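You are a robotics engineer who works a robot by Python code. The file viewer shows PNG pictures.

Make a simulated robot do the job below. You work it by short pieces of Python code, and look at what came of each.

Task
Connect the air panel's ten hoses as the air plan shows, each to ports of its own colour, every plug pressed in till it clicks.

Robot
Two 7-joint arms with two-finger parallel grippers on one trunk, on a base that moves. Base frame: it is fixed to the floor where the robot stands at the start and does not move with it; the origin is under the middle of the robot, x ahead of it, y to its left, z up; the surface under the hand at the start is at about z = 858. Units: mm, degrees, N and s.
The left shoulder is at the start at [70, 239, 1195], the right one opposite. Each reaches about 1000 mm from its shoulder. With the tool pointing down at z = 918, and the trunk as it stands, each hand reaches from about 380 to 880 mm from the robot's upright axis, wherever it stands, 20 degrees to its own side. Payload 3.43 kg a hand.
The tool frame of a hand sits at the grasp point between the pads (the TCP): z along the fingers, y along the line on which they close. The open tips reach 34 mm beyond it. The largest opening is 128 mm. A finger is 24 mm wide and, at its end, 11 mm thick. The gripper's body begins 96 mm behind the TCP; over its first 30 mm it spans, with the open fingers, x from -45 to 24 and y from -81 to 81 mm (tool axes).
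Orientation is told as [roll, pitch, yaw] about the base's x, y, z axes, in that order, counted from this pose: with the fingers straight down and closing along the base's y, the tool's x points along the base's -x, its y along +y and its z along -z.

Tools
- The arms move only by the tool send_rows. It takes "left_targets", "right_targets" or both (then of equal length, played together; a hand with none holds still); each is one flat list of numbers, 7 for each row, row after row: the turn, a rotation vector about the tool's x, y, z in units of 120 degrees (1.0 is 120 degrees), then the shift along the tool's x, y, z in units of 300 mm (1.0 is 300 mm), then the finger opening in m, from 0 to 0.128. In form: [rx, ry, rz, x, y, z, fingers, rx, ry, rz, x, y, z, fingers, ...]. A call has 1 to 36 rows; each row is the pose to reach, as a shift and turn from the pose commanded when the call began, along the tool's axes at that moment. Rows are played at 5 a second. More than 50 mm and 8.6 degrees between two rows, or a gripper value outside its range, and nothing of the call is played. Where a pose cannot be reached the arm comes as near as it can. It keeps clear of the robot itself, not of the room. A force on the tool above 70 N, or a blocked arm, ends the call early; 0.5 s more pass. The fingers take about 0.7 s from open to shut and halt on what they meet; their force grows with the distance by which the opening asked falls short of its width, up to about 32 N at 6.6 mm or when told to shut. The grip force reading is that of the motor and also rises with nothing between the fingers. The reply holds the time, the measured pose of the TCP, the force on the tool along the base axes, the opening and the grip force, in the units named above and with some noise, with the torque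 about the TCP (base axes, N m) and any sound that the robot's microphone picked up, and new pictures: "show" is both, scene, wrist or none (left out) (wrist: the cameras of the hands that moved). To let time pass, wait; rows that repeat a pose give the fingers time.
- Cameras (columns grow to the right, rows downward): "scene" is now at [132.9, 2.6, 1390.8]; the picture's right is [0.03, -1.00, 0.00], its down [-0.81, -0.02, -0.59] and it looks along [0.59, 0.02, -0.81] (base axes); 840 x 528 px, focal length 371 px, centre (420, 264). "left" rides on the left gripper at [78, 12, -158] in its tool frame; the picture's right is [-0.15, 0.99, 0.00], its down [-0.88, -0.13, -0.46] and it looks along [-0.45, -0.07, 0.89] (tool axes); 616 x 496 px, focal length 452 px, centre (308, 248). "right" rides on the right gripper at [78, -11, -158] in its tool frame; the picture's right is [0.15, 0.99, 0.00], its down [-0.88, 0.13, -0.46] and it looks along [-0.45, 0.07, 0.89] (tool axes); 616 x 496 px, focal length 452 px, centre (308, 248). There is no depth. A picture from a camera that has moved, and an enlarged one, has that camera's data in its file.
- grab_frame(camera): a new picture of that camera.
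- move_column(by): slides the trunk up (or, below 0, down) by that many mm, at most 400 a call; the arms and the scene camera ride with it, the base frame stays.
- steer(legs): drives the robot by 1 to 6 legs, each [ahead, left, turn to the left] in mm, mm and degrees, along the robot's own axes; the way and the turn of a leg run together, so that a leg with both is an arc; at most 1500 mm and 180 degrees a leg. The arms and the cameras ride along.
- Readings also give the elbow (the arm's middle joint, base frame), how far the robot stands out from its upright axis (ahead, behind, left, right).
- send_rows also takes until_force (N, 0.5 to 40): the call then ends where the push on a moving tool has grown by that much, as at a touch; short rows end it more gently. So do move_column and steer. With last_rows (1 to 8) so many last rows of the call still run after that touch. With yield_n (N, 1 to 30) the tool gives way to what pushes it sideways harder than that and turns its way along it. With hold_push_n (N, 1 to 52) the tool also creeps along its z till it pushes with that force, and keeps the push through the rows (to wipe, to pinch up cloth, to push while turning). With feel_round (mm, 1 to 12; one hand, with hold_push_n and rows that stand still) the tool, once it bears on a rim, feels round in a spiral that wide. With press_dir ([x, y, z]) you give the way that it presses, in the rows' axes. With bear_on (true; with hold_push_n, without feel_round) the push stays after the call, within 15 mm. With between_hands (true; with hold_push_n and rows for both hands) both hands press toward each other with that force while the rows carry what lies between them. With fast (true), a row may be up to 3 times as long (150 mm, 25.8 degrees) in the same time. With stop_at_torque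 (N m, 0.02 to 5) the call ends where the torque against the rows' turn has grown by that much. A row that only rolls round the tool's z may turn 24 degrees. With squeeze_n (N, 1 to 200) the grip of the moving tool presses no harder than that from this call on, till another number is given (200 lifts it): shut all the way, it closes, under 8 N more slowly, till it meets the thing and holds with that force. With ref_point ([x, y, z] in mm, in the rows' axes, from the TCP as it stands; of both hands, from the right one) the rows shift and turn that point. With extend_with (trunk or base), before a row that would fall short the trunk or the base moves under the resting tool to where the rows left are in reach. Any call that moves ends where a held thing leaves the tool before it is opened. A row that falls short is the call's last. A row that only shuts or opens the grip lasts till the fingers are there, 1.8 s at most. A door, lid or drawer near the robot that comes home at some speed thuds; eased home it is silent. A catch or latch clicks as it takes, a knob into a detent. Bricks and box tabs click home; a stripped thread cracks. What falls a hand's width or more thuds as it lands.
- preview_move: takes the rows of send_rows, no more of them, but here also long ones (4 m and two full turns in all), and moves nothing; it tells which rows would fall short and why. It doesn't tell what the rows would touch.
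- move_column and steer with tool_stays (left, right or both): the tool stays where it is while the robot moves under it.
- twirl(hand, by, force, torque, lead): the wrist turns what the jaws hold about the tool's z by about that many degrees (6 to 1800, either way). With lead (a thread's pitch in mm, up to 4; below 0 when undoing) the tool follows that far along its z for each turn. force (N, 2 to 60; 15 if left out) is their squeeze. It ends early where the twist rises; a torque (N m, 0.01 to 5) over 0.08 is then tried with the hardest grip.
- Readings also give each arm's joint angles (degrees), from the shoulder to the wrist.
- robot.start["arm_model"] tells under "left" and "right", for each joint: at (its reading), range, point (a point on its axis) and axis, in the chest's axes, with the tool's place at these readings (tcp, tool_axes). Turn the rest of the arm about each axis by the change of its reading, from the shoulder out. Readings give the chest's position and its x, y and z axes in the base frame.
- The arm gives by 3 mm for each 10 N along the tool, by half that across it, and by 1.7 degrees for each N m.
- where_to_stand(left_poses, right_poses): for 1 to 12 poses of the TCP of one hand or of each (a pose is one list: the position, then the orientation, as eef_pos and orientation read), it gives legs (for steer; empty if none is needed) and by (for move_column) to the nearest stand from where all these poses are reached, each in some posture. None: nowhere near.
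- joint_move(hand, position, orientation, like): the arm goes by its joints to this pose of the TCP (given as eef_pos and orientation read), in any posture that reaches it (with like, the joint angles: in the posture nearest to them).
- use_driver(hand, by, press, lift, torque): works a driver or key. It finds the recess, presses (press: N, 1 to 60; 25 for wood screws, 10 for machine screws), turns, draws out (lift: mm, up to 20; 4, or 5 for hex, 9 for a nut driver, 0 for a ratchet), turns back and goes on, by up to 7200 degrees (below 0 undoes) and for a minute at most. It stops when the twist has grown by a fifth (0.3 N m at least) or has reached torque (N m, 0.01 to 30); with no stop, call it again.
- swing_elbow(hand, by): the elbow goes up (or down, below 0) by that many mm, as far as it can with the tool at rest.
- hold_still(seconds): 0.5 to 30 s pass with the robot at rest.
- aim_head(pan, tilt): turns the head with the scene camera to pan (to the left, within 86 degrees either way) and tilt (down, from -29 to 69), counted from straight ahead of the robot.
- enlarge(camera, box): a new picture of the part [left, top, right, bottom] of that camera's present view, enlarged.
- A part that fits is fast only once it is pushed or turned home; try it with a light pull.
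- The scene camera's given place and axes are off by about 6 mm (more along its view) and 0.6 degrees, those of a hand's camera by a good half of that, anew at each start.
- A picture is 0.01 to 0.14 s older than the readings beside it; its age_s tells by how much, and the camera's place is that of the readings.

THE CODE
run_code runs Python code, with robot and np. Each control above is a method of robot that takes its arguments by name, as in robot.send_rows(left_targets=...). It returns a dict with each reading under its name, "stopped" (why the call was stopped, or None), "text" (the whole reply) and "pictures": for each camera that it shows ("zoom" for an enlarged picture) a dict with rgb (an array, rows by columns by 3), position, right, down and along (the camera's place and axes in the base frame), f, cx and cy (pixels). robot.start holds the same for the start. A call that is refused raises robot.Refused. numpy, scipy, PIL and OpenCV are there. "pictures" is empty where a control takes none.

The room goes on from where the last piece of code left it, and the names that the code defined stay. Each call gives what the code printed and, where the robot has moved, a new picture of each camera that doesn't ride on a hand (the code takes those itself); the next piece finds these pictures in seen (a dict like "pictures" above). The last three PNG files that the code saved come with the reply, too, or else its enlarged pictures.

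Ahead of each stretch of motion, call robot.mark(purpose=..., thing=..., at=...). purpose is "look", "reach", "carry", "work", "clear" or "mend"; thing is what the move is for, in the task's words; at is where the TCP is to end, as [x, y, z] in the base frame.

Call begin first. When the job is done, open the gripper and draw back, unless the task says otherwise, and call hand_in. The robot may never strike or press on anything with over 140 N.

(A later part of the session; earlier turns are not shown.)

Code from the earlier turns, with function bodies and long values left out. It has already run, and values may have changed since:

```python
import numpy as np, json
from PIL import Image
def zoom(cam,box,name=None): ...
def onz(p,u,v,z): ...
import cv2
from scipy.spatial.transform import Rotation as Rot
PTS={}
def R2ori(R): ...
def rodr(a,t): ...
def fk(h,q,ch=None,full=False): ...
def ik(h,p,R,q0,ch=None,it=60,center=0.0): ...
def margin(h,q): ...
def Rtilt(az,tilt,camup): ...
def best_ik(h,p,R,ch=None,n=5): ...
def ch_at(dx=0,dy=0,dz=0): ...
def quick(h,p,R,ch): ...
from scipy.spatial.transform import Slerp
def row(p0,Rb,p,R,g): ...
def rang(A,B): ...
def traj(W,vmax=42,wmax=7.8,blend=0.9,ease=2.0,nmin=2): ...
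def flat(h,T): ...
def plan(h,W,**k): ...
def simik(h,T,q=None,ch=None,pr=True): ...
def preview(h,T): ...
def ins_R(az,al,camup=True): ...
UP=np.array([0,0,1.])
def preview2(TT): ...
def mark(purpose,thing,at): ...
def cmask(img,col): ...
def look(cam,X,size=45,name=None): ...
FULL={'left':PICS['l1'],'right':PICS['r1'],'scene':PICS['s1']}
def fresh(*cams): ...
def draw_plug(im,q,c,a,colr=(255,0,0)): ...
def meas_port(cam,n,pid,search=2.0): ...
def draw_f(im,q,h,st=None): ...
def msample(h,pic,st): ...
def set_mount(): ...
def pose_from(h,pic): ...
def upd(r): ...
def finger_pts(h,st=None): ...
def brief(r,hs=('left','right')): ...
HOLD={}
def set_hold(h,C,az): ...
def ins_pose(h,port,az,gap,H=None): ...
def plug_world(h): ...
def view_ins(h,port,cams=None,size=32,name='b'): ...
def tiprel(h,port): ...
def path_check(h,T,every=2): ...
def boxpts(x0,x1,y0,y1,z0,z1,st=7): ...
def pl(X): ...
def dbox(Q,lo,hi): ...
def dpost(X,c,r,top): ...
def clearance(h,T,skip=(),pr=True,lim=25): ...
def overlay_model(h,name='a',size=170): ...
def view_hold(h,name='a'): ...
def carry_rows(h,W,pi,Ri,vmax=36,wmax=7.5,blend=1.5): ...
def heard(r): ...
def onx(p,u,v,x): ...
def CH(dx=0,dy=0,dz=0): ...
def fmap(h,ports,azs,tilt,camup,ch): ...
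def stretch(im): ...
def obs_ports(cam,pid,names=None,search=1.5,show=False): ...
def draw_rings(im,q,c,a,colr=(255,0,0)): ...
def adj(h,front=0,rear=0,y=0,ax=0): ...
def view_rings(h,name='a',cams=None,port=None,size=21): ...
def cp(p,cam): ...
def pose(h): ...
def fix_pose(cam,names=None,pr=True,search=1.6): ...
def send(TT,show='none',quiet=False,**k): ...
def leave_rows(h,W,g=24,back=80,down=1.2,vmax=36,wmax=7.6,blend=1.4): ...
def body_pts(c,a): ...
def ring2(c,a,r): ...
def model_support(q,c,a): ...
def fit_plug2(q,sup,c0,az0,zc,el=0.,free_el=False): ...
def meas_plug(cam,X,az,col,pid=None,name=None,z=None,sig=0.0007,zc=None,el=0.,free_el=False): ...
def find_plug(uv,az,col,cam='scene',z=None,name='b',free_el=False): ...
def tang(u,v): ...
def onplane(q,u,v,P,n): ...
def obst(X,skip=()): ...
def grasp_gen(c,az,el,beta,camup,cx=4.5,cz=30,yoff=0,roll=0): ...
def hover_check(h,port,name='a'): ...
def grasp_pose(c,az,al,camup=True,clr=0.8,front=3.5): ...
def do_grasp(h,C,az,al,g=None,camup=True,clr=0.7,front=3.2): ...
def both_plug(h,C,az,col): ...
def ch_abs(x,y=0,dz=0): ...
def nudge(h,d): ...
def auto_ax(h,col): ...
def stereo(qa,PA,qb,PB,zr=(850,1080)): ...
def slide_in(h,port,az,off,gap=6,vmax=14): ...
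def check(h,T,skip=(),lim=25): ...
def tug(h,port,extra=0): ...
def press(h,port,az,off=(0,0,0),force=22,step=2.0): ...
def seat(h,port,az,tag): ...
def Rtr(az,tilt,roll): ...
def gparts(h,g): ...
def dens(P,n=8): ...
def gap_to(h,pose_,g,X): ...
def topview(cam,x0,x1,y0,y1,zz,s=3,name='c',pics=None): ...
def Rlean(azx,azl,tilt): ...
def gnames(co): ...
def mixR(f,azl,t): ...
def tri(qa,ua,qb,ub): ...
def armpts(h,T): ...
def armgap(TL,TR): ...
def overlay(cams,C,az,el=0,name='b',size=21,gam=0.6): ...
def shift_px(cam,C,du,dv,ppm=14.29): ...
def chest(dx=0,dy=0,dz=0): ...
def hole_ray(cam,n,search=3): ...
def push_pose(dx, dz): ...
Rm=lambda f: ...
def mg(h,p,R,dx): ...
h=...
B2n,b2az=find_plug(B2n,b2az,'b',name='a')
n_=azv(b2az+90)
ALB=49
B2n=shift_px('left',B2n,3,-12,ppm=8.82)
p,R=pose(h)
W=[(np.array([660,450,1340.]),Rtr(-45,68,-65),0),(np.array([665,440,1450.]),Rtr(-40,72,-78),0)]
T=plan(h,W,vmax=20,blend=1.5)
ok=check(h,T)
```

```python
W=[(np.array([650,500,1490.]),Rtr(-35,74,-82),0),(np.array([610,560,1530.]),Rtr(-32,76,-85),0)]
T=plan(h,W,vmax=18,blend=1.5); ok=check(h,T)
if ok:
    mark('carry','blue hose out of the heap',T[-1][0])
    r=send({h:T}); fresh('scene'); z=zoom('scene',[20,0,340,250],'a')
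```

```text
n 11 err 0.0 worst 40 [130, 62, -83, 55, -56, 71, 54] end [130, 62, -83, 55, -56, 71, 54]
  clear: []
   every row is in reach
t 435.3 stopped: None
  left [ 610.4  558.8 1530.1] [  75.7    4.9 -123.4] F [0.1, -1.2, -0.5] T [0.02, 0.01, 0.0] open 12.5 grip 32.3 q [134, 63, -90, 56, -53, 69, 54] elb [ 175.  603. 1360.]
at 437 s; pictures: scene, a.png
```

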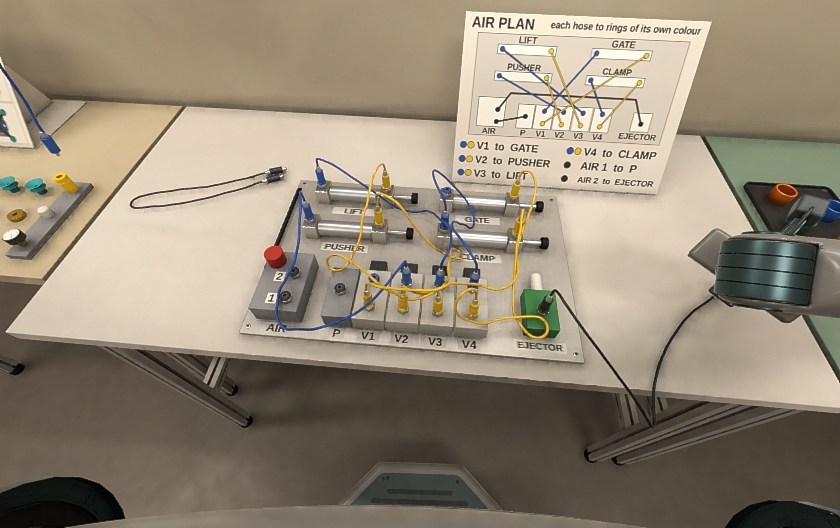

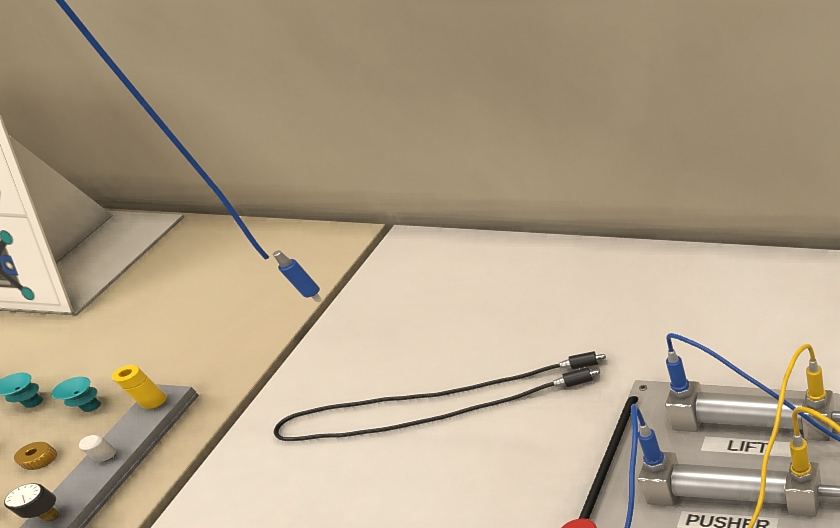

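```python
ims=[]
for i in range(6):
    ims.append(cv2.resize(zoom('scene',[0,40,240,240])['rgb'],(420,264)))
Image.fromarray(np.vstack([np.hstack(ims[:3]),np.hstack(ims[3:])])).save('a.png')
fresh('scene'); fix_pose('scene',pr=False); qs=cp(FULL['scene'],'scene')
print([onz(qs,*uv,853).round() for uv in ((130,204),(200,197),(274,178),(277,170))])
```

```text
[array([586., 593., 853.]), array([610., 461., 853.]), array([671., 325., 853.]), array([696., 325., 853.])]
at 438 s; pictures: a.png
```

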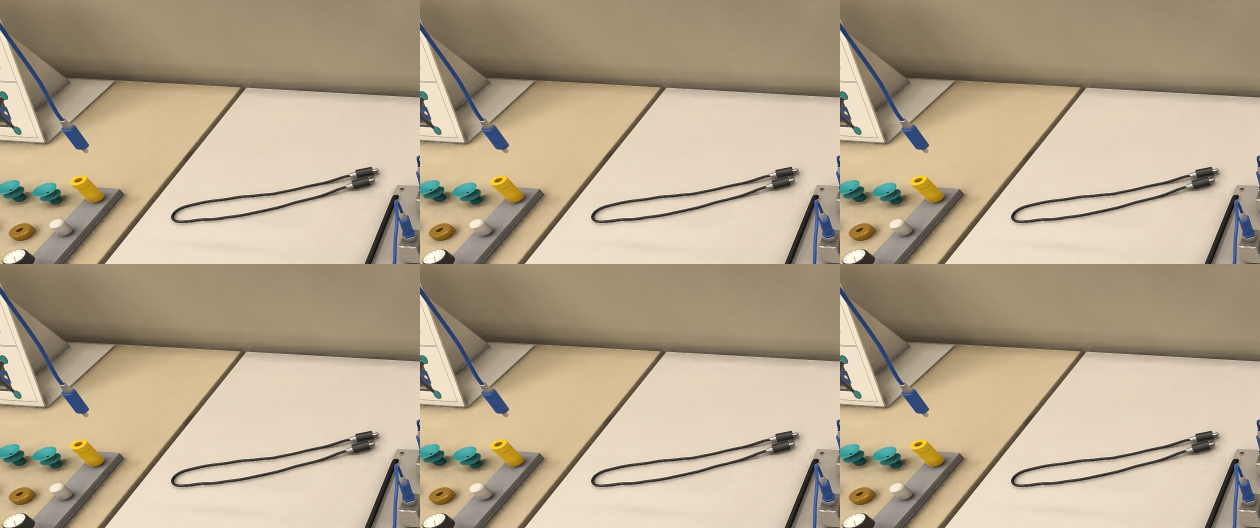

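```python
for C,az in (([490,410],75),([470,400],60),([450,400],45),([520,420],60),([520,420],30),([480,450],80),([450,430],90)):
    pg_,Rg_,_,_=grasp_pose(np.array(C+[856.1]),az,48,True); b=quick('left',pg_,Rg_,None)
    print(C,az,None if b is None else (round(b[0]),b[1].round().astype(int).tolist()),clearance('left',[(pg_,Rg_,25)],pr=False)[1:3])
```

```text
[490, 410] 75 (10, [94, 42, -124, 118, -123, 105, 156]) [(14.2, 'body', 'archPUSHb', 0), (18.8, 'body', 'knob', 0)]
[470, 400] 60 (6, [88, 48, -119, 129, -137, 109, 147]) [(10.5, 'body', 'knob', 0)]
[450, 400] 45 (5, [83, 56, -116, 139, -153, 106, 133]) [(15.8, 'body', 'knob', 0)]
[520, 420] 60 (10, [86, 49, -113, 121, -140, 105, 137]) []
[520, 420] 30 (4, [78, 65, -107, 131, -160, 86, 110]) []
[480, 450] 80 (10, [94, 46, -123, 117, -123, 105, 156]) []
[450, 430] 90 (6, [93, 43, -123, 116, -113, 108, 166]) [(24.0, 'body', 'archPUSHb', 0), (24.7, 'body', 'knob', 0)]
at 438 s; pictures: none, as the robot has not moved
```

```python
PORT='V1b'; AZI=-115
pi,Ri=ins_pose(h,PORT,AZI,62); pi=pi+[8,12,0]
W1=[(np.array([545,490,1480.]),Rtr(-42,74,-92),0),(np.array([520,460,1420.]),Rtr(-50,72,-100),0),(np.array([510,440,1365.]),Rtr(-57,70,-108),0)]
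W2=[(np.array([480,360,1230.]),Rtr(-78,62,-135),0),(np.array([440,230,1095.]),Rtr(-104,48,-168),0),(pi,Ri,0)]
T=plan(h,W1+W2,vmax=30,wmax=7.0,blend=2.0,ease=4); ok=check(h,T,skip=(PORT,)); print(ok)
if ok:
    mark('carry','blue hose plug to V1 blue port',ins_pose(h,PORT,AZI,6)[0])
    r=send({h:T}); fresh('scene'); fix_pose('scene',pr=False); fix_pose(h); print(tiprel(h,PORT))
    za=look(h,PTS[PORT]+[0,0,25],62,'a'); zb=look('scene',PTS[PORT]+[0,10,25],55,'b'); qa=cp(za,h); qb=cp(zb,'scene')
```

```text
n 29 err 0.0 worst 28 [94, 50, -99, 116, -55, 59, 119] end [94, 50, -99, 116, -55, 59, 119]
  clear: []
   every row is in reach
True
t 445.1 stopped: None
  left [ 414.9  114.2 1005.7] [   0.3  -40.8 -115. ] F [0.6, -0.5, -1.1] T [0.01, -0.03, 0.01] open 12.5 grip 31.5 q [108, 48, -117, 117, -46, 50, 111] elb [ 316.  536. 1287.]
fix left [ 0.8  0.1 -0.5] [0.0, -0.01, 0.0] ['V1b'] res 0.4
[10.9 10.3 61.9]
at 445 s; pictures: scene, a.png, b.png
```

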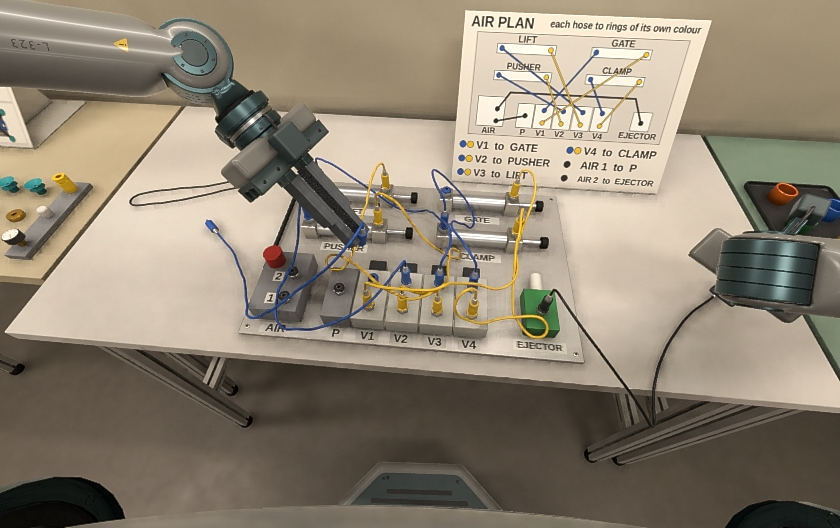

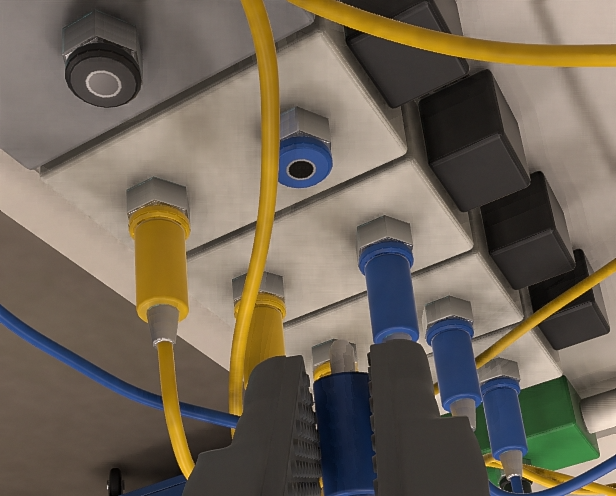

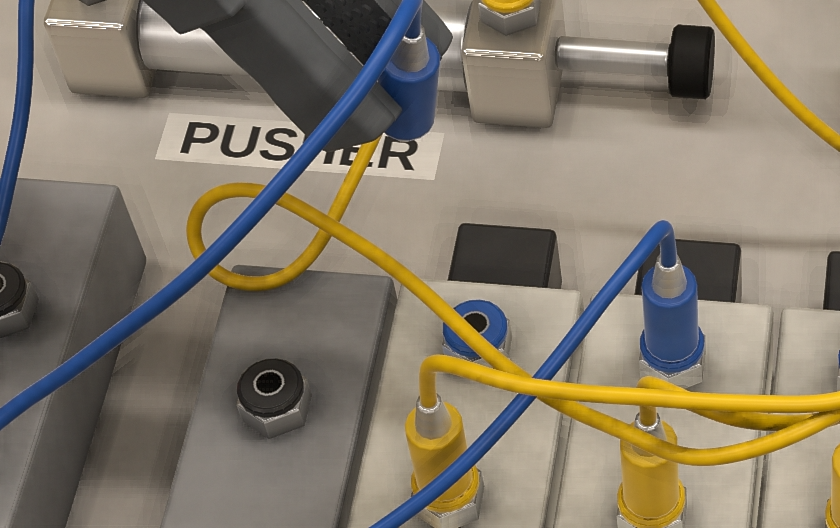

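```python
HY1=stereo(qb,[(300,208),(345,235),(390,265),(425,295),(460,326),(500,360),(560,402),(620,438)],qa,[(250,0),(263,45),(270,100),(271,160),(266,215),(256,270),(243,330),(236,390),(237,420)],zr=(890,990))
print((HY1-PTS['V1b']).round(0).tolist())
HY1b=stereo(qb,[(300,262),(325,228),(345,195),(368,150)],qa,[(295,0),(340,14),(400,33),(470,48),(540,55),(615,55)],zr=(870,990))
for az in (-105,-115,-130):
    print(az,[gap_to(h,ins_pose(h,PORT,az,g),12.5,dens(HY1))['fing'] for g in (30,20,6,-9)],[gap_to(h,ins_pose(h,PORT,az,g),12.5,dens(HY1b))['fing'] for g in (6,-9)])
```

```text
(300, 208) [414.4 126.4 922.9] miss px 0.3
(345, 235) [405.7 113.4 923.4] miss px 0.5
(390, 265) [394.7 100.1 926.3] miss px 0.4
(425, 295) [385.   90.  927.4] miss px 0.3
(460, 326) [375.2  80.1 928.8] miss px 0.3
(500, 360) [363.   68.7 932.8] miss px 0.2
(560, 402) [348.   52.6 938.6] miss px 0.4
(620, 438) [338.4  37.8 939. ] miss px 4.1
[[20.0, 45.0, 21.0], [12.0, 32.0, 22.0], [1.0, 19.0, 25.0], [-9.0, 9.0, 26.0], [-19.0, -1.0, 27.0], [-31.0, -12.0, 31.0], [-46.0, -28.0, 37.0], [-56.0, -43.0, 38.0]]
(300, 262) [414.1 130.3 898.7] miss px 48.3
(325, 228) [422.8 124.2 902.5] miss px 0.3
(345, 195) [430.4 119.1 907.4] miss px 1.0
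(368, 150) [440.8 113.3 913.9] miss px 1.0
-105 [12.7, 2.8, -5.1, -3.4] [30.7, 22.1]
-115 [12.9, 3.0, -4.9, -4.4] [31.0, 20.8]
-130 [13.1, 3.2, -5.4, -5.6] [33.4, 23.6]
at 445 s; pictures: none, as the robot has not moved
```

```python
T=slide_in(h,PORT,AZI,(13,-7),gap=5)
print([gap_to(h,t[:2],12.5,dens(HY1))['fing'] for t in T]); print([tuple((t[0]-T[-1][0]).round()) for t in T])
ok=check(h,T,skip=(PORT,))
if ok:
    mark('carry','blue hose plug to V1 blue port',T[-1][0])
    r=send({h:T}); hover_check(h,PORT)
```

```text
[43.9, 38.5, 28.7, 16.8, 7.3, 3.4, -4.6, -5.5, -5.5]
[(np.float64(11.0), np.float64(7.0), np.float64(55.0)), (np.float64(13.0), np.float64(-3.0), np.float64(50.0)), (np.float64(13.0), np.float64(-7.0), np.float64(40.0)), (np.float64(13.0), np.float64(-7.0), np.float64(27.0)), (np.float64(13.0), np.float64(-7.0), np.float64(15.0)), (np.float64(12.0), np.float64(-6.0), np.float64(3.0)), (np.float64(4.0), np.float64(-2.0), np.float64(0.0)), (np.float64(0.0), np.float64(0.0), np.float64(-0.0)), (np.float64(0.0), np.float64(0.0), np.float64(0.0))]
n 9 err 0.0 worst 27 [95, 48, -109, 117, -57, 50, 116] end [94, 48, -109, 117, -57, 50, 116]
  clear: [(8.6, 'fing', 'archV1y', 8), (17.1, 'fing', 'archV2b', 4), (20.6, 'fing', 'V1y', 8), (24.7, 'fing', 'valves', 7)]
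   every row is in reach
t 447.2 stopped: None
  left [404.1 104.  949. ] [   0.1  -40.6 -115.1] F [-0.2, -0.4, -0.4] T [-0.01, -0.03, 0.0] open 12.5 grip 32.5 q [103, 46, -120, 118, -51, 44, 111] elb [ 329.  528. 1259.]
fix left [ 0.2  0.5 -0.3] [0.0, -0.0, 0.0] ['V1b', 'P'] res 0.8
tip - port [-0.7  0.8  5.4]
px/mm 14.285714285714286
at 447 s; pictures: scene, a.png
```

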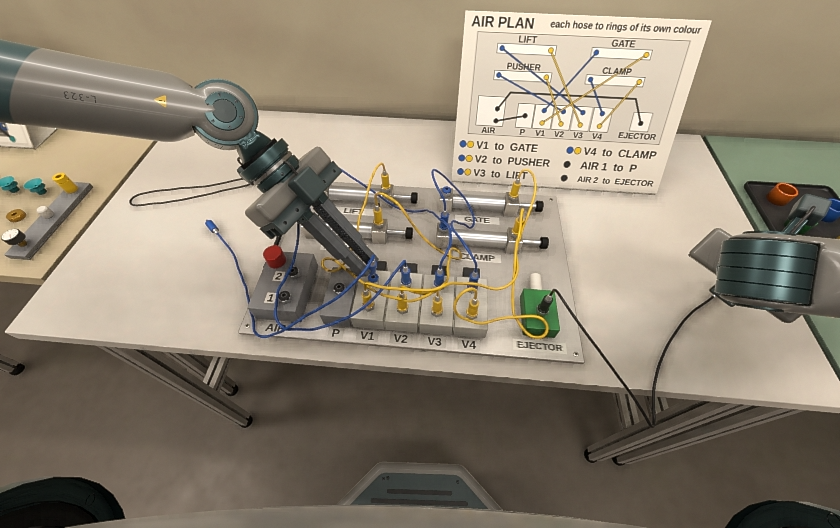

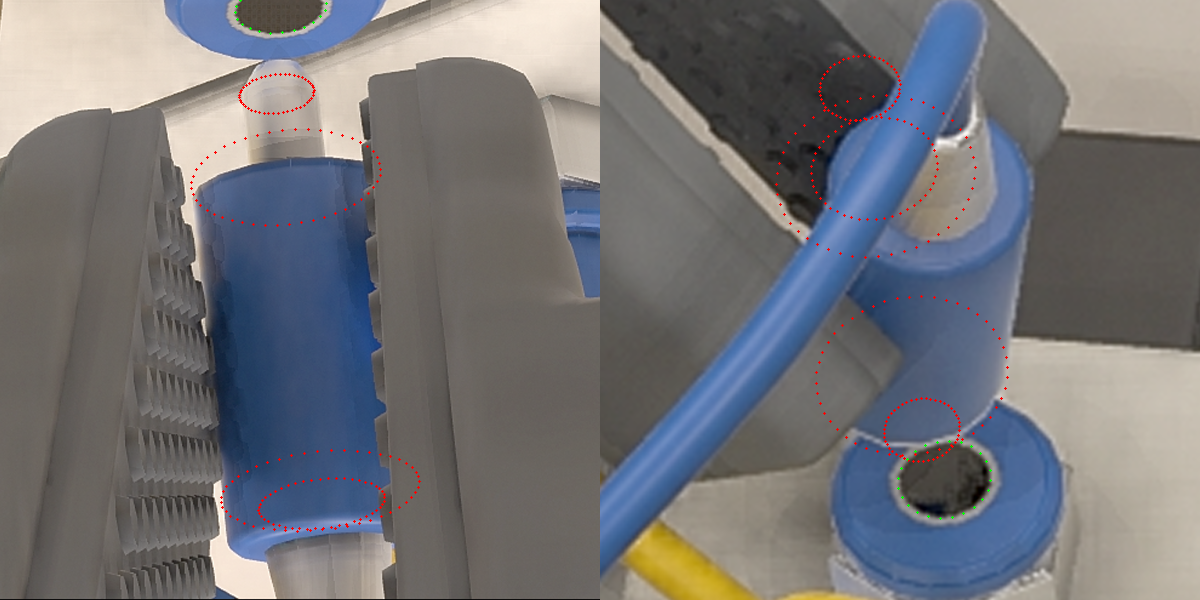

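```python
H_old={k:v.copy() for k,v in HOLD[h].items()}
adj(h,front=0.0,rear=-4.3,ax=-1.2,y=0.2); print(tiprel(h,PORT),HOLD[h]); view_rings(h,'a',port=PORT)
```

```text
[0.1 2.1 6.9] {'c': array([-8.4, -0.1, 32.3]), 'a': array([0.8, 0. , 0.6])}
px/mm 14.285714285714286
at 447 s; pictures: a.png
```

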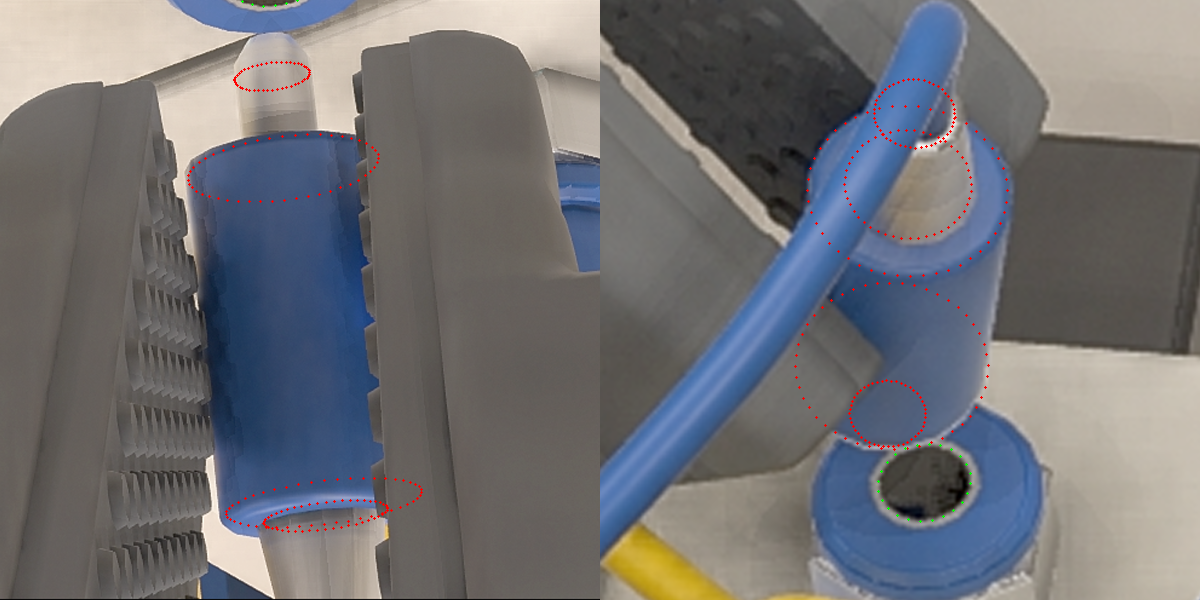

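```python
adj(h,front=-0.2,rear=-0.55)
pi,Ri=ins_pose(h,PORT,AZI,4.5); print(R2ori(Ri))
T=plan(h,[(pi,Ri,0)],wmax=5,ease=1.0)+[(pi,Ri,0)]
check(h,T+[ins_pose(h,PORT,AZI,-14)+(0,)],skip=(PORT,),lim=40)
mark('carry','blue hose plug to V1 blue port',pi)
r=send({h:T}); hover_check(h,PORT)
```

```text
[   0.   -51.2 -115. ]
n 6 err 0.0 worst 27 [100, 47, -117, 117, -50, 46, 110] end [86, 50, -106, 112, -47, 50, 101]
  clear: [(2.1, 'fing', 'valves', 5), (8.4, 'fing', 'archV1y', 0), (11.9, 'body', 'archPUSHb', 5), (14.2, 'fing', 'P', 5), (18.1, 'cam', 'archPUSHb', 5), (20.1, 'fing', 'V1y', 0), (23.0, 'fing', 'archV2b', 0), (35.1, 'fing', 'plate', 5), (36.1, 'fing', 'V2b', 0)]
   every row is in reach
t 448.4 stopped: None
  left [407.  109.1 941.3] [  -0.5  -51.4 -114.6] F [0.0, -0.2, 0.2] T [-0.02, 0.01, 0.0] open 12.5 grip 32.1 q [94, 50, -114, 113, -41, 48, 98] elb [ 316.  546. 1207.]
fix left [ 0.4  0.7 -0.6] [0.01, -0.0, 0.01] ['V1b', 'P', 'A2'] res 0.6
tip - port [0.  0.9 4. ]
px/mm 14.285714285714286
at 448 s; pictures: scene, a.png
```

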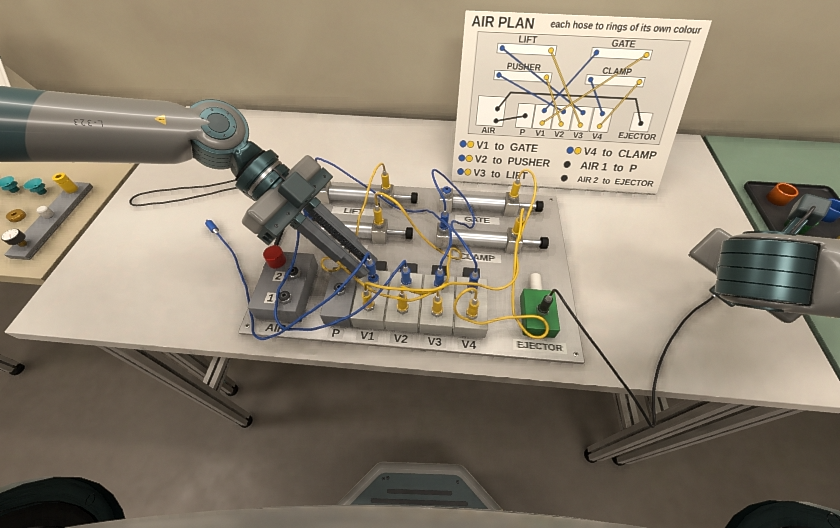

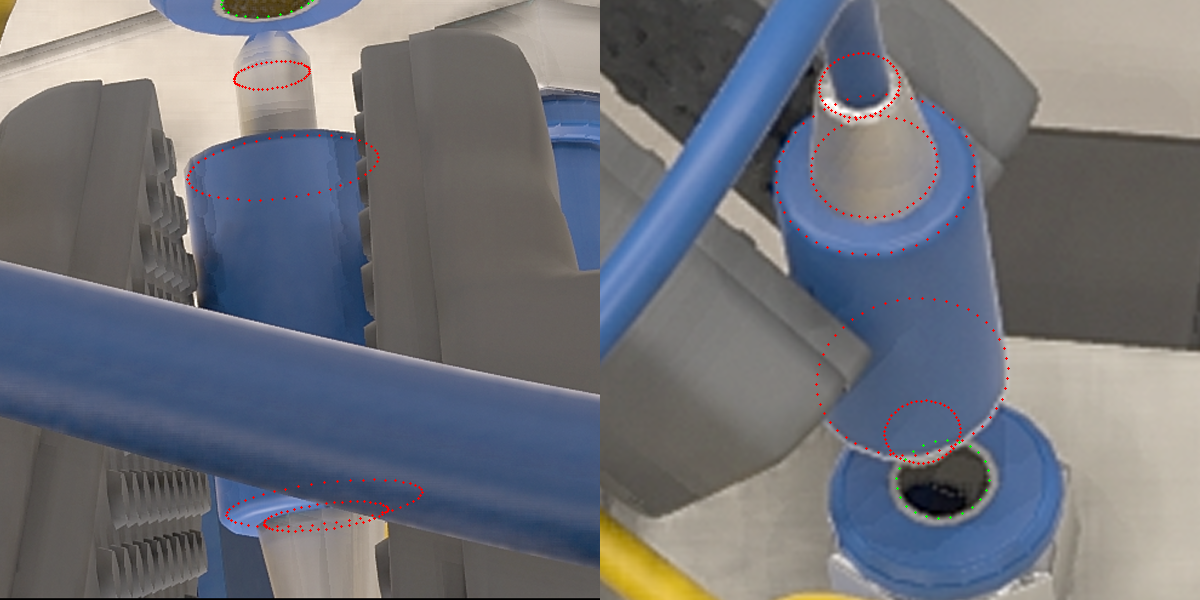

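```python
mark('work','blue hose plug into V1 blue port',ins_pose(h,PORT,AZI,-9)[0])
ok=seat(h,PORT,AZI,'B2n'); print(ok)
fresh('scene'); fix_pose('scene',pr=False); view_rings(h,'a',size=28)
B2f,b2fz=find_plug((211,226),50,'b',name='b'); z=zoom('scene',[180,190,420,350],'c')
```

```text
t 451.4 stopped: stopped in row 13 (left hand): the force on the tool changed by as much as was asked; the commanded pose now lies on the row's line, as far along as the tool got
  left [406.3 108.  929.4] [   0.2  -52.  -115.3] F [-1.3, -1.3, 3.0] T [-0.15, 0.06, 0.0] open 12.5 grip 32.2 q [92, 50, -113, 112, -41, 47, 96] elb [ 315.  546. 1198.]
  >> heard: snap
tip - port [-1.1 -1.3 -7. ] ['heard: snap']
tug: mean force [0.1, -1.81, -3.71] rise -0.6 []
True
px/mm 10.714285714285714
plug scene [529.  404.8 856.1] az 44.4 res 0.32 el -0.0
at 452 s; pictures: scene, a.png, b.png, c.png
```

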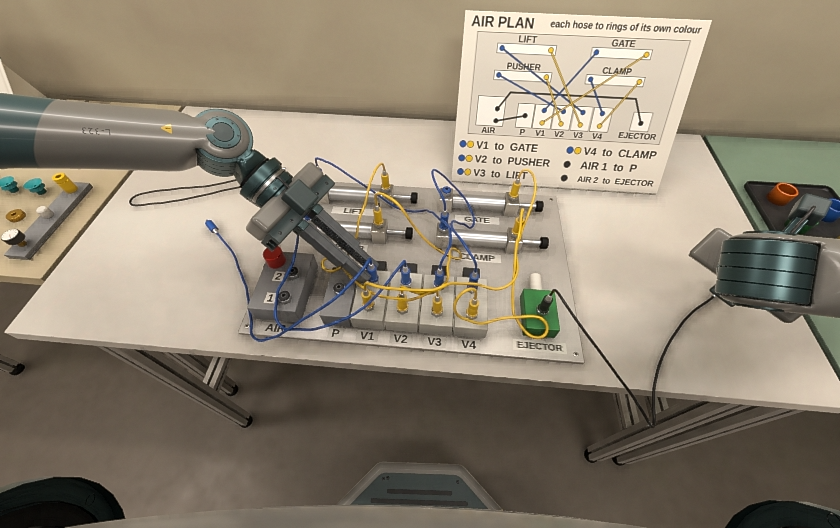

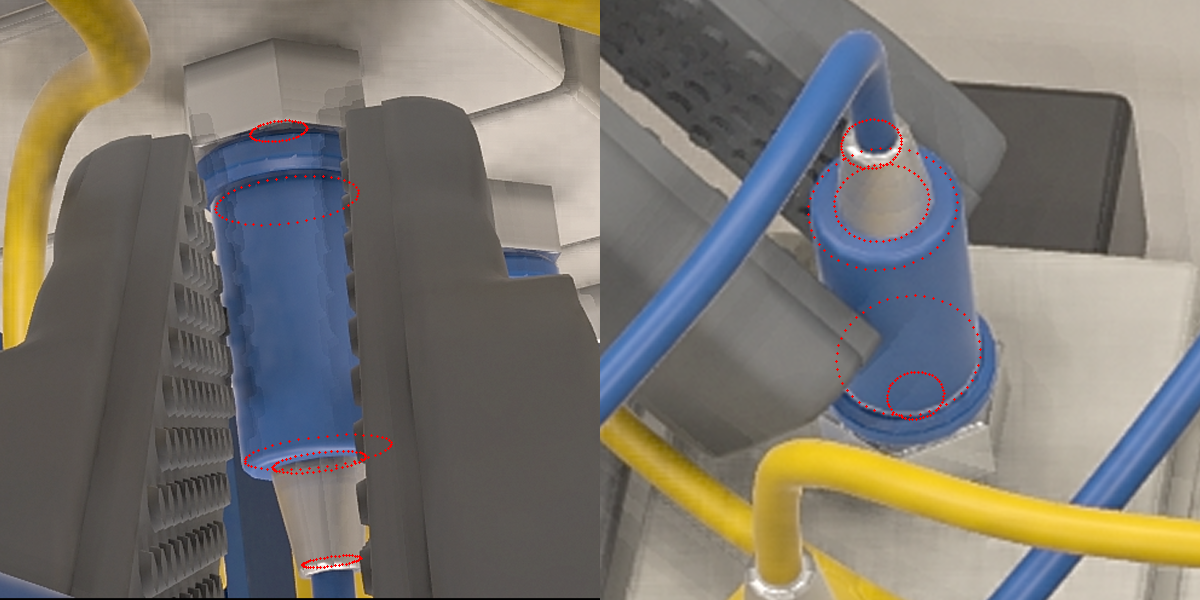

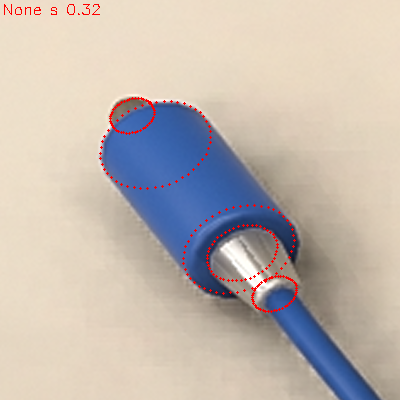

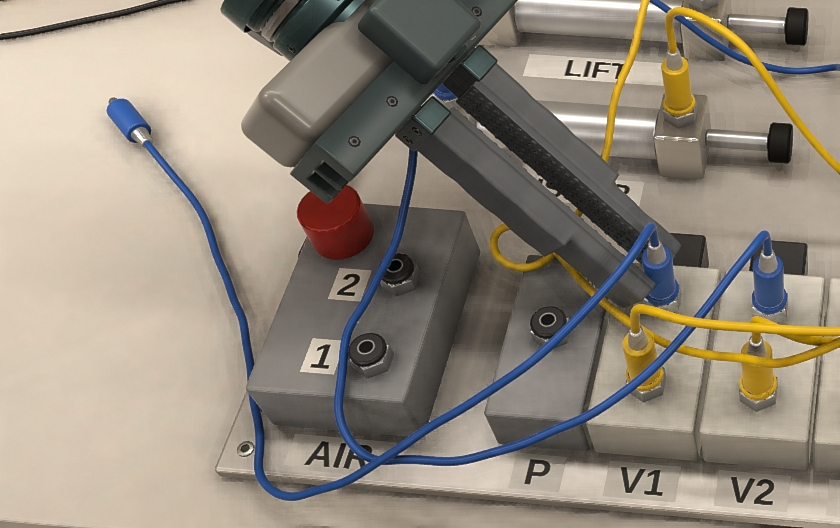

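```python
ALB=48
pg,Rg,_,_=grasp_pose(B2f,b2fz,ALB,True); p,R=pose(h)
sl=Slerp([0,1],Rot.from_matrix([R,Rg])); Rm=lambda f: sl(f).as_matrix()
W=[(np.array([460,235,1035.]),Rm(0.25),24),(np.array([500,350,1010.]),Rm(0.7),25),(pg+UP*62,Rm(0.96),25),(pg+UP*32,Rg,25)]
T=leave_rows(h,W,g=21,back=70,down=0.6); ok=check(h,T,skip=(PORT,)); print(ok); clearance(h,[(pg,Rg,25)],lim=40)
if ok:
    mark('reach','blue hose plug',pg)
    r=send({h:T}); fresh('scene'); fix_pose('scene',pr=False); B2f,b2fz=find_plug(B2f,b2fz,'b',cam=h,name='b')
    zb=look('scene',PTS['GATEb']+[-20,0,25],75,'a')
```

```text
n 20 err 0.0 worst 15 [98, 55, -117, 129, -136, 95, 125] end [95, 53, -121, 129, -144, 96, 129]
  clear: [(8.0, 'fing', 'valves', 0), (13.6, 'fing', 'P', 2), (15.3, 'fing', 'archV1y', 2), (16.7, 'fing', 'V1y', 0), (17.8, 'body', 'archPUSHb', 2), (17.8, 'cam', 'archPUSHb', 0)]
   every row is in reach
True
  clear: [(1.0, 'fing', 'table', 0), (29.3, 'body', 'knob', 0)]
t 457.6 stopped: None
  left [516.8 392.1 914.8] [   0.3   47.9 -135.3] F [-0.2, -0.1, 0.2] T [-0.02, -0.01, 0.04] open 24.0 grip 0.0 q [101, 50, -129, 129, -142, 93, 133] elb [ 304.  553. 1239.]
plug left [528.3 405.2 856.1] az 44.7 res 0.24 el 0.0
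at 458 s; pictures: scene, b.png, a.png
```

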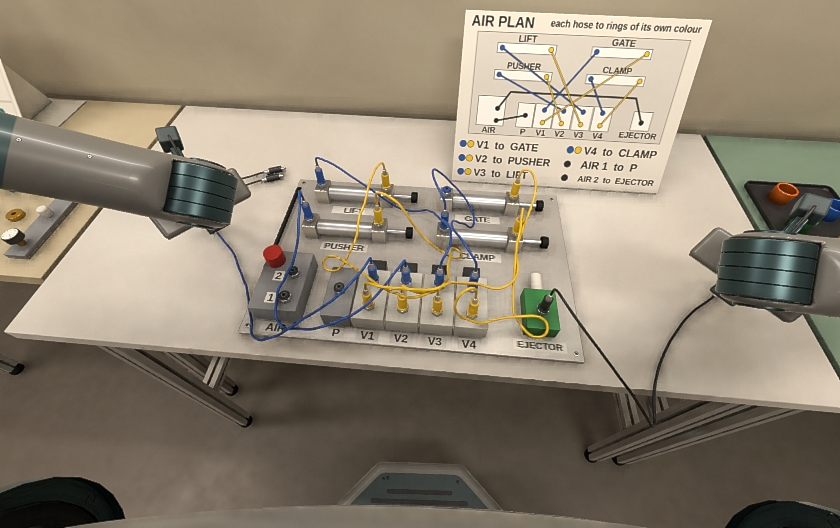

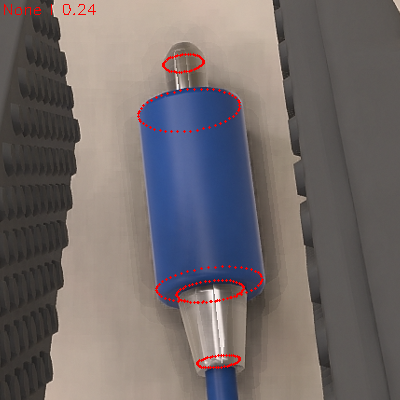

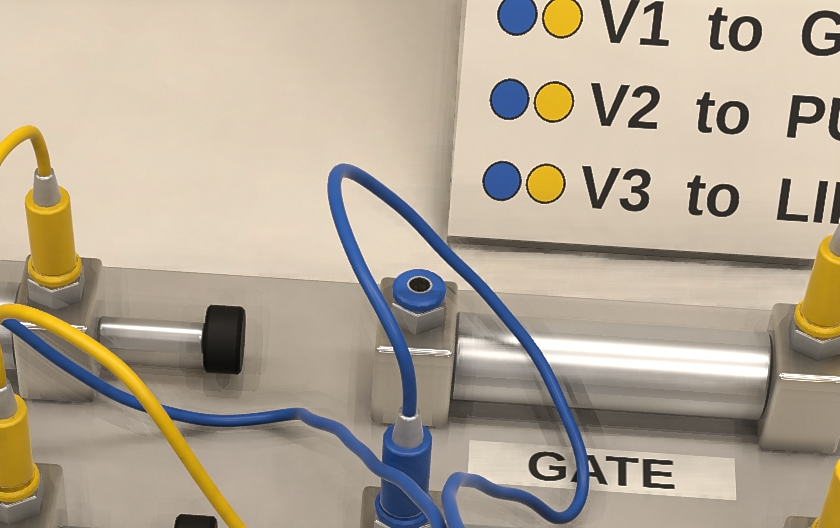

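```python
ALB=50
mark('reach','blue hose plug',grasp_pose(B2f,b2fz,ALB,True)[0])
r=do_grasp(h,B2f,b2fz,ALB,camup=True)
auto_ax(h,'b'); view_rings(h,'c',cams=[h])
PORT='GATEb'; AZI=-120
pi,Ri=ins_pose(h,PORT,AZI,85); pi=pi+[12,12,0]; p,R=pose(h)
sl=Slerp([0,1],Rot.from_matrix([R,Ri])); Rm=lambda f: sl(f).as_matrix()
W=[(p+[0,0,60],Rm(0.05),0),(np.array([505,370,1120.]),Rm(0.35),0),(np.array([500,220,1310.]),Rm(0.7),0),(np.array([560,40,1290.]),Rm(0.95),0),(pi+[0,0,90],Ri,0),(pi,Ri,0)]
T=plan(h,W,vmax=34,wmax=7.5,blend=2.0,ease=2.5); ok=check(h,T,skip=(PORT,)); print(ok)
if ok:
    mark('carry','blue hose plug to GATE blue port',ins_pose(h,PORT,AZI,6)[0])
    r=send({h:T}); fresh('scene'); fix_pose('scene',pr=False); fix_pose(h); print(tiprel(h,PORT))
    za=look(h,PTS[PORT]+[-20,0,30],85,'a'); zb=look('scene',PTS[PORT]+[-20,0,35],75,'b'); qa=cp(za,h); qb=cp(zb,'scene')
```

```text
t 459.6 stopped: None
  left [513.7 390.8 880.8] [   0.1   50.3 -135.4] F [0.3, -1.1, 2.9] T [0.01, -0.11, 0.01] open 12.2 grip 31.9 q [97, 48, -131, 128, -148, 95, 137] elb [ 318.  544. 1212.]
target [514.  391.  881.1] [   0.    50.  -135.3]
hold [-6.27, 0.0, 31.52] angle 39.7
axial offset 1.05 [1.  1.  1.1 1.  0.9]
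px/mm 14.285714285714286
n 31 err 0.0 worst 14 [91, 58, -101, 130, -133, 101, 117] end [91, 18, -91, 62, -50, 81, 101]
  clear: [(7.2, 'fing', 'table', 0)]
   every row is in reach
True
t 466.3 stopped: None
  left [ 618.4   -4.5 1032.6] [  -0.1  -39.7 -120. ] F [0.7, 0.2, -0.9] T [0.01, 0.01, 0.0] open 12.1 grip 32.2 q [96, 18, -100, 64, -42, 77, 99] elb [ 430.  344. 1240.]
fix left [ 1.1  0.5 -0.9] [0.02, -0.02, 0.03] ['GATEb', 'scrFR'] res 0.4
[12.9 12.  85.2]
at 466 s; pictures: scene, c.png, a.png, b.png
```

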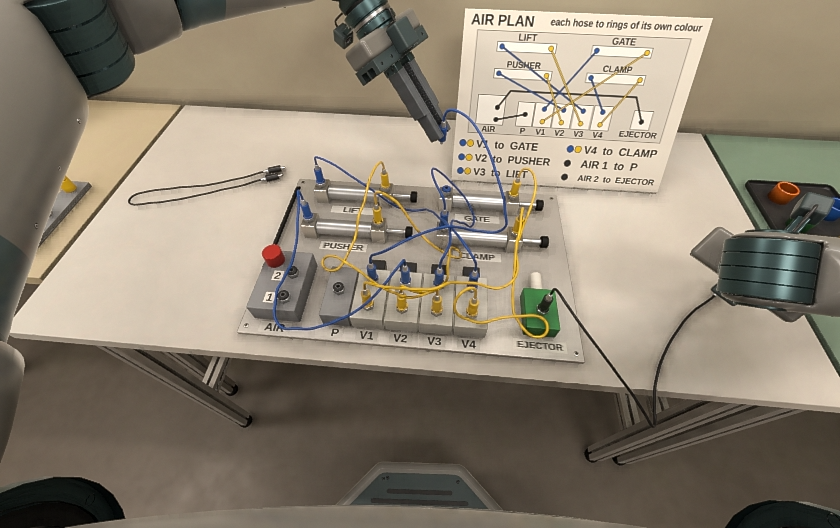

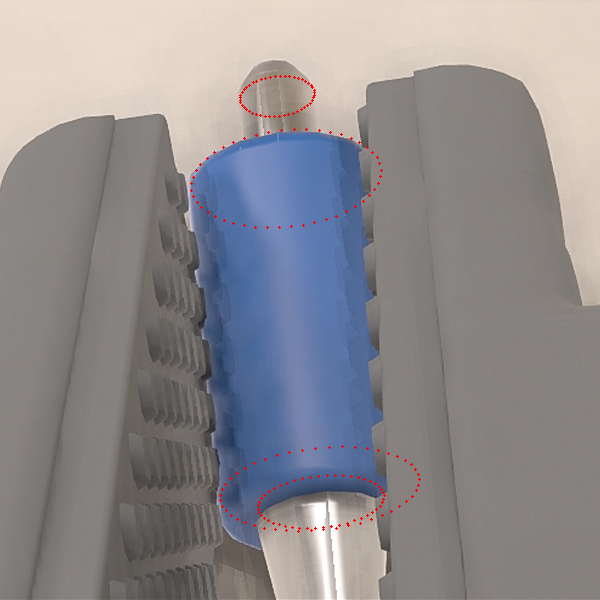

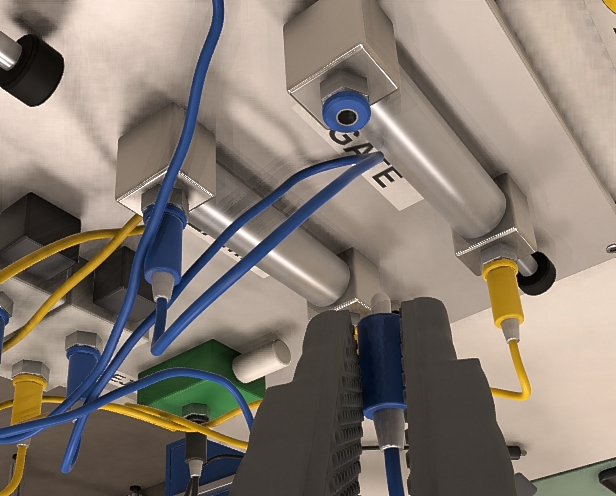

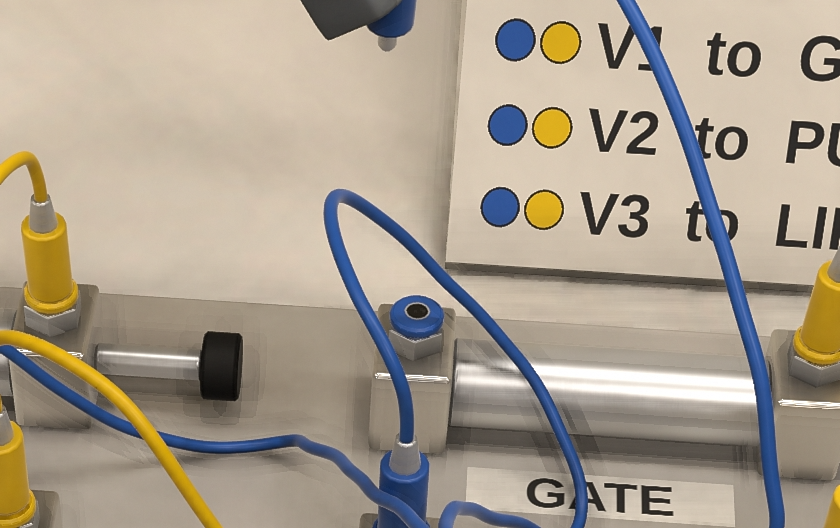

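```python
HB4=stereo(qb,[(403,390),(385,335),(355,290),(335,240),(333,200),(345,194),(400,233),(470,302),(525,370)],qa,[(160,330),(157,352),(175,335),(210,300),(260,252),(310,207),(350,175),(380,155),(350,161),(320,168),(290,181),(260,205),(225,235)],zr=(870,1000))
print((HB4-PTS['GATEb']).round(0).tolist())
for az in (-105,-120,-135):
    print(az,[gap_to(h,ins_pose(h,PORT,az,g),12.5,dens(HB4))['fing'] for g in (60,40,20,6,-9)]); clearance(h,[ins_pose(h,PORT,az,-13)+(0,)],skip=(PORT,),lim=40)
```

```text
(403, 390) [506.  -29.1 956.6] miss px 0.2
(385, 335) [516.5 -23.9 966.4] miss px 0.2
(355, 290) [559.  -16.6 943.4] miss px 0.1
(335, 240) [541.6 -10.  977. ] miss px 0.2
(333, 200) [592.7  -9.9 947.5] miss px 0.3
(345, 194) [598.4 -13.5 945. ] miss px 0.3
(400, 233) [590.2 -30.2 937.7] miss px 0.7
(470, 302) [590.4 -53.1 910.7] miss px 0.4
(525, 370) [582.2 -71.7 890.5] miss px 0.3
[[-88.0, 8.0, 53.0], [-77.0, 14.0, 63.0], [-35.0, 21.0, 40.0], [-52.0, 27.0, 74.0], [-1.0, 27.0, 44.0], [5.0, 24.0, 42.0], [-4.0, 7.0, 34.0], [-3.0, -16.0, 7.0], [-12.0, -34.0, -13.0]]
-105 [19.0, 7.3, -2.5, -3.0, -2.9]
  clear: [(8.1, 'fing', 'GATEblk', 0), (13.5, 'body', 'archLIFTy', 0), (15.5, 'fing', 'GATEcyl', 0), (17.6, 'fing', 'archLIFTy', 0), (30.6, 'fing', 'LIFTrod', 0), (33.3, 'body', 'archPUSHy', 0)]
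-120 [19.8, 7.3, -1.8, -5.4, -1.9]
  clear: [(8.1, 'fing', 'GATEblk', 0), (13.0, 'body', 'archLIFTy', 0), (14.7, 'fing', 'GATEcyl', 0), (20.0, 'fing', 'archLIFTy', 0), (28.2, 'fing', 'LIFTrod', 0)]
-135 [21.5, 7.7, -5.4, -5.5, -3.2]
  clear: [(8.1, 'fing', 'GATEblk', 0), (13.8, 'fing', 'GATEcyl', 0), (18.2, 'body', 'archLIFTy', 0), (26.8, 'fing', 'LIFTrod', 0), (32.5, 'fing', 'archLIFTy', 0)]
at 466 s; pictures: none, as the robot has not moved
```

```python
S1=stereo(qb,[(403,390),(385,335),(355,290),(335,240),(333,200)],qa,[(162,296),(161,325),(158,345),(156,354)],zr=(870,1050))
S2=stereo(qb,[(345,194),(400,233),(470,302),(525,370),(565,440),(582,500)],qa,[(156,354),(175,335),(210,300),(260,252),(310,207),(350,175),(382,155)],zr=(857,1050))
HB4=np.vstack([S1,S2]); print((HB4-PTS['GATEb']).round(0).tolist())
for az in (-105,-120,-135):
    print(az,[min(gap_to(h,ins_pose(h,PORT,az,g),12.5,dens(HB4)).values()) for g in (60,40,20,6,-9)])
```

```text
(403, 390) [506.  -29.1 956.6] miss px 0.2
(385, 335) [512.9 -23.7 969.8] miss px 2.8
(355, 290) [522.8 -15.4 976.4] miss px 0.7
(335, 240) [533.3  -9.8 984.3] miss px 8.0
(333, 200) [541.6  -9.  990.8] miss px 25.1
(345, 194) [579.3 -13.  961.1] miss px 0.2
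(400, 233) [590.9 -30.2 937.1] miss px 0.4
(470, 302) [590.  -53.1 911.1] miss px 0.4
(525, 370) [581.5 -71.6 891.2] miss px 0.3
(565, 440) [565.7 -84.8 876.9] miss px 0.1
(582, 500) [542.6 -89.1 874.6] miss px 0.2
[[-88.0, 8.0, 53.0], [-81.0, 14.0, 66.0], [-71.0, 22.0, 73.0], [-60.0, 28.0, 81.0], [-52.0, 28.0, 87.0], [-15.0, 24.0, 58.0], [-3.0, 7.0, 34.0], [-4.0, -16.0, 8.0], [-12.0, -34.0, -12.0], [-28.0, -47.0, -27.0], [-51.0, -52.0, -29.0]]
-105 [12.8, 1.3, -4.8, -4.8, 2.5]
-120 [13.7, 1.7, -4.6, -4.2, 3.3]
-135 [16.3, 5.5, -2.7, -3.4, 4.2]
at 466 s; pictures: none, as the robot has not moved
```

```python
S2=stereo(qb,[(360,203),(380,217),(400,233),(420,252),(445,277),(470,302),(500,338),(525,370)],qa,[(156,354),(175,335),(210,300),(260,252),(310,207),(350,175),(382,155)],zr=(857,1050))
HB4=dens(np.vstack([S1[:3],[[548,-10,975],[575,-10,962]],S2])); print((S2-PTS['GATEb']).round(0).tolist())
AZI=-122
for off in ((22,0),(26,-3),(30,-3)):
    T=slide_in(h,PORT,AZI,off,gap=5); print(off,[gap_to(h,t[:2],12.5,HB4)['fing'] for t in T]); clearance(h,T,skip=(PORT,))
```

```text
(360, 203) [583.8 -17.6 954.2] miss px 0.3
(380, 217) [588.3 -23.8 945.2] miss px 0.3
(400, 233) [590.9 -30.2 937.1] miss px 0.4
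(420, 252) [591.3 -36.6 929.6] miss px 0.3
(445, 277) [591.  -44.8 920.1] miss px 0.2
(470, 302) [590.  -53.1 911.1] miss px 0.4
(500, 338) [585.8 -63.1 900.4] miss px 0.2
(525, 370) [581.5 -71.6 891.2] miss px 0.3
[[-10.0, 20.0, 51.0], [-5.0, 14.0, 42.0], [-3.0, 7.0, 34.0], [-3.0, 1.0, 26.0], [-3.0, -7.0, 17.0], [-4.0, -16.0, 8.0], [-8.0, -26.0, -3.0], [-12.0, -34.0, -12.0]]
(22, 0) [42.4, 42.0, 34.0, 26.3, 20.0, 14.0, 8.7, 1.3, -3.9, -3.9, -3.9]
  clear: []
(26, -3) [42.8, 44.4, 40.8, 32.9, 26.8, 20.9, 15.8, 11.2, 1.1, -4.1, -3.9, -3.9]
  clear: []
(30, -3) [43.2, 46.0, 44.3, 36.6, 30.1, 24.1, 18.7, 13.7, 1.8, -4.1, -3.9, -3.9]
  clear: []
at 466 s; pictures: none, as the robot has not moved
```

```python
T=slide_in(h,PORT,AZI,(22,0),gap=4.5); ok=check(h,T,skip=(PORT,))
if ok:
    mark('carry','blue hose plug to GATE blue port',T[-1][0])
    r=send({h:T}); hover_check(h,PORT); zb=look('scene',PTS[PORT]+[-20,0,25],75,'b')
```

```text
n 11 err 0.0 worst 35 [94, 15, -99, 57, -42, 80, 95] end [89, 17, -99, 63, -47, 74, 95]
  clear: []
   every row is in reach
t 468.7 stopped: None
  left [606.8 -17.7 950.1] [   0.1  -40.  -121.8] F [-0.2, 0.2, 0.2] T [0.02, 0.0, -0.02] open 12.2 grip 31.9 q [90, 17, -101, 65, -45, 72, 95] elb [ 433.  334. 1190.]
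fix left [ 0.7  0.4 -1.8] [0.04, -0.01, 0.02] ['scrFR'] res 0.9
tip - port [ 0.3 -1.1  2. ]
px/mm 14.285714285714286
at 469 s; pictures: scene, a.png, b.png
```

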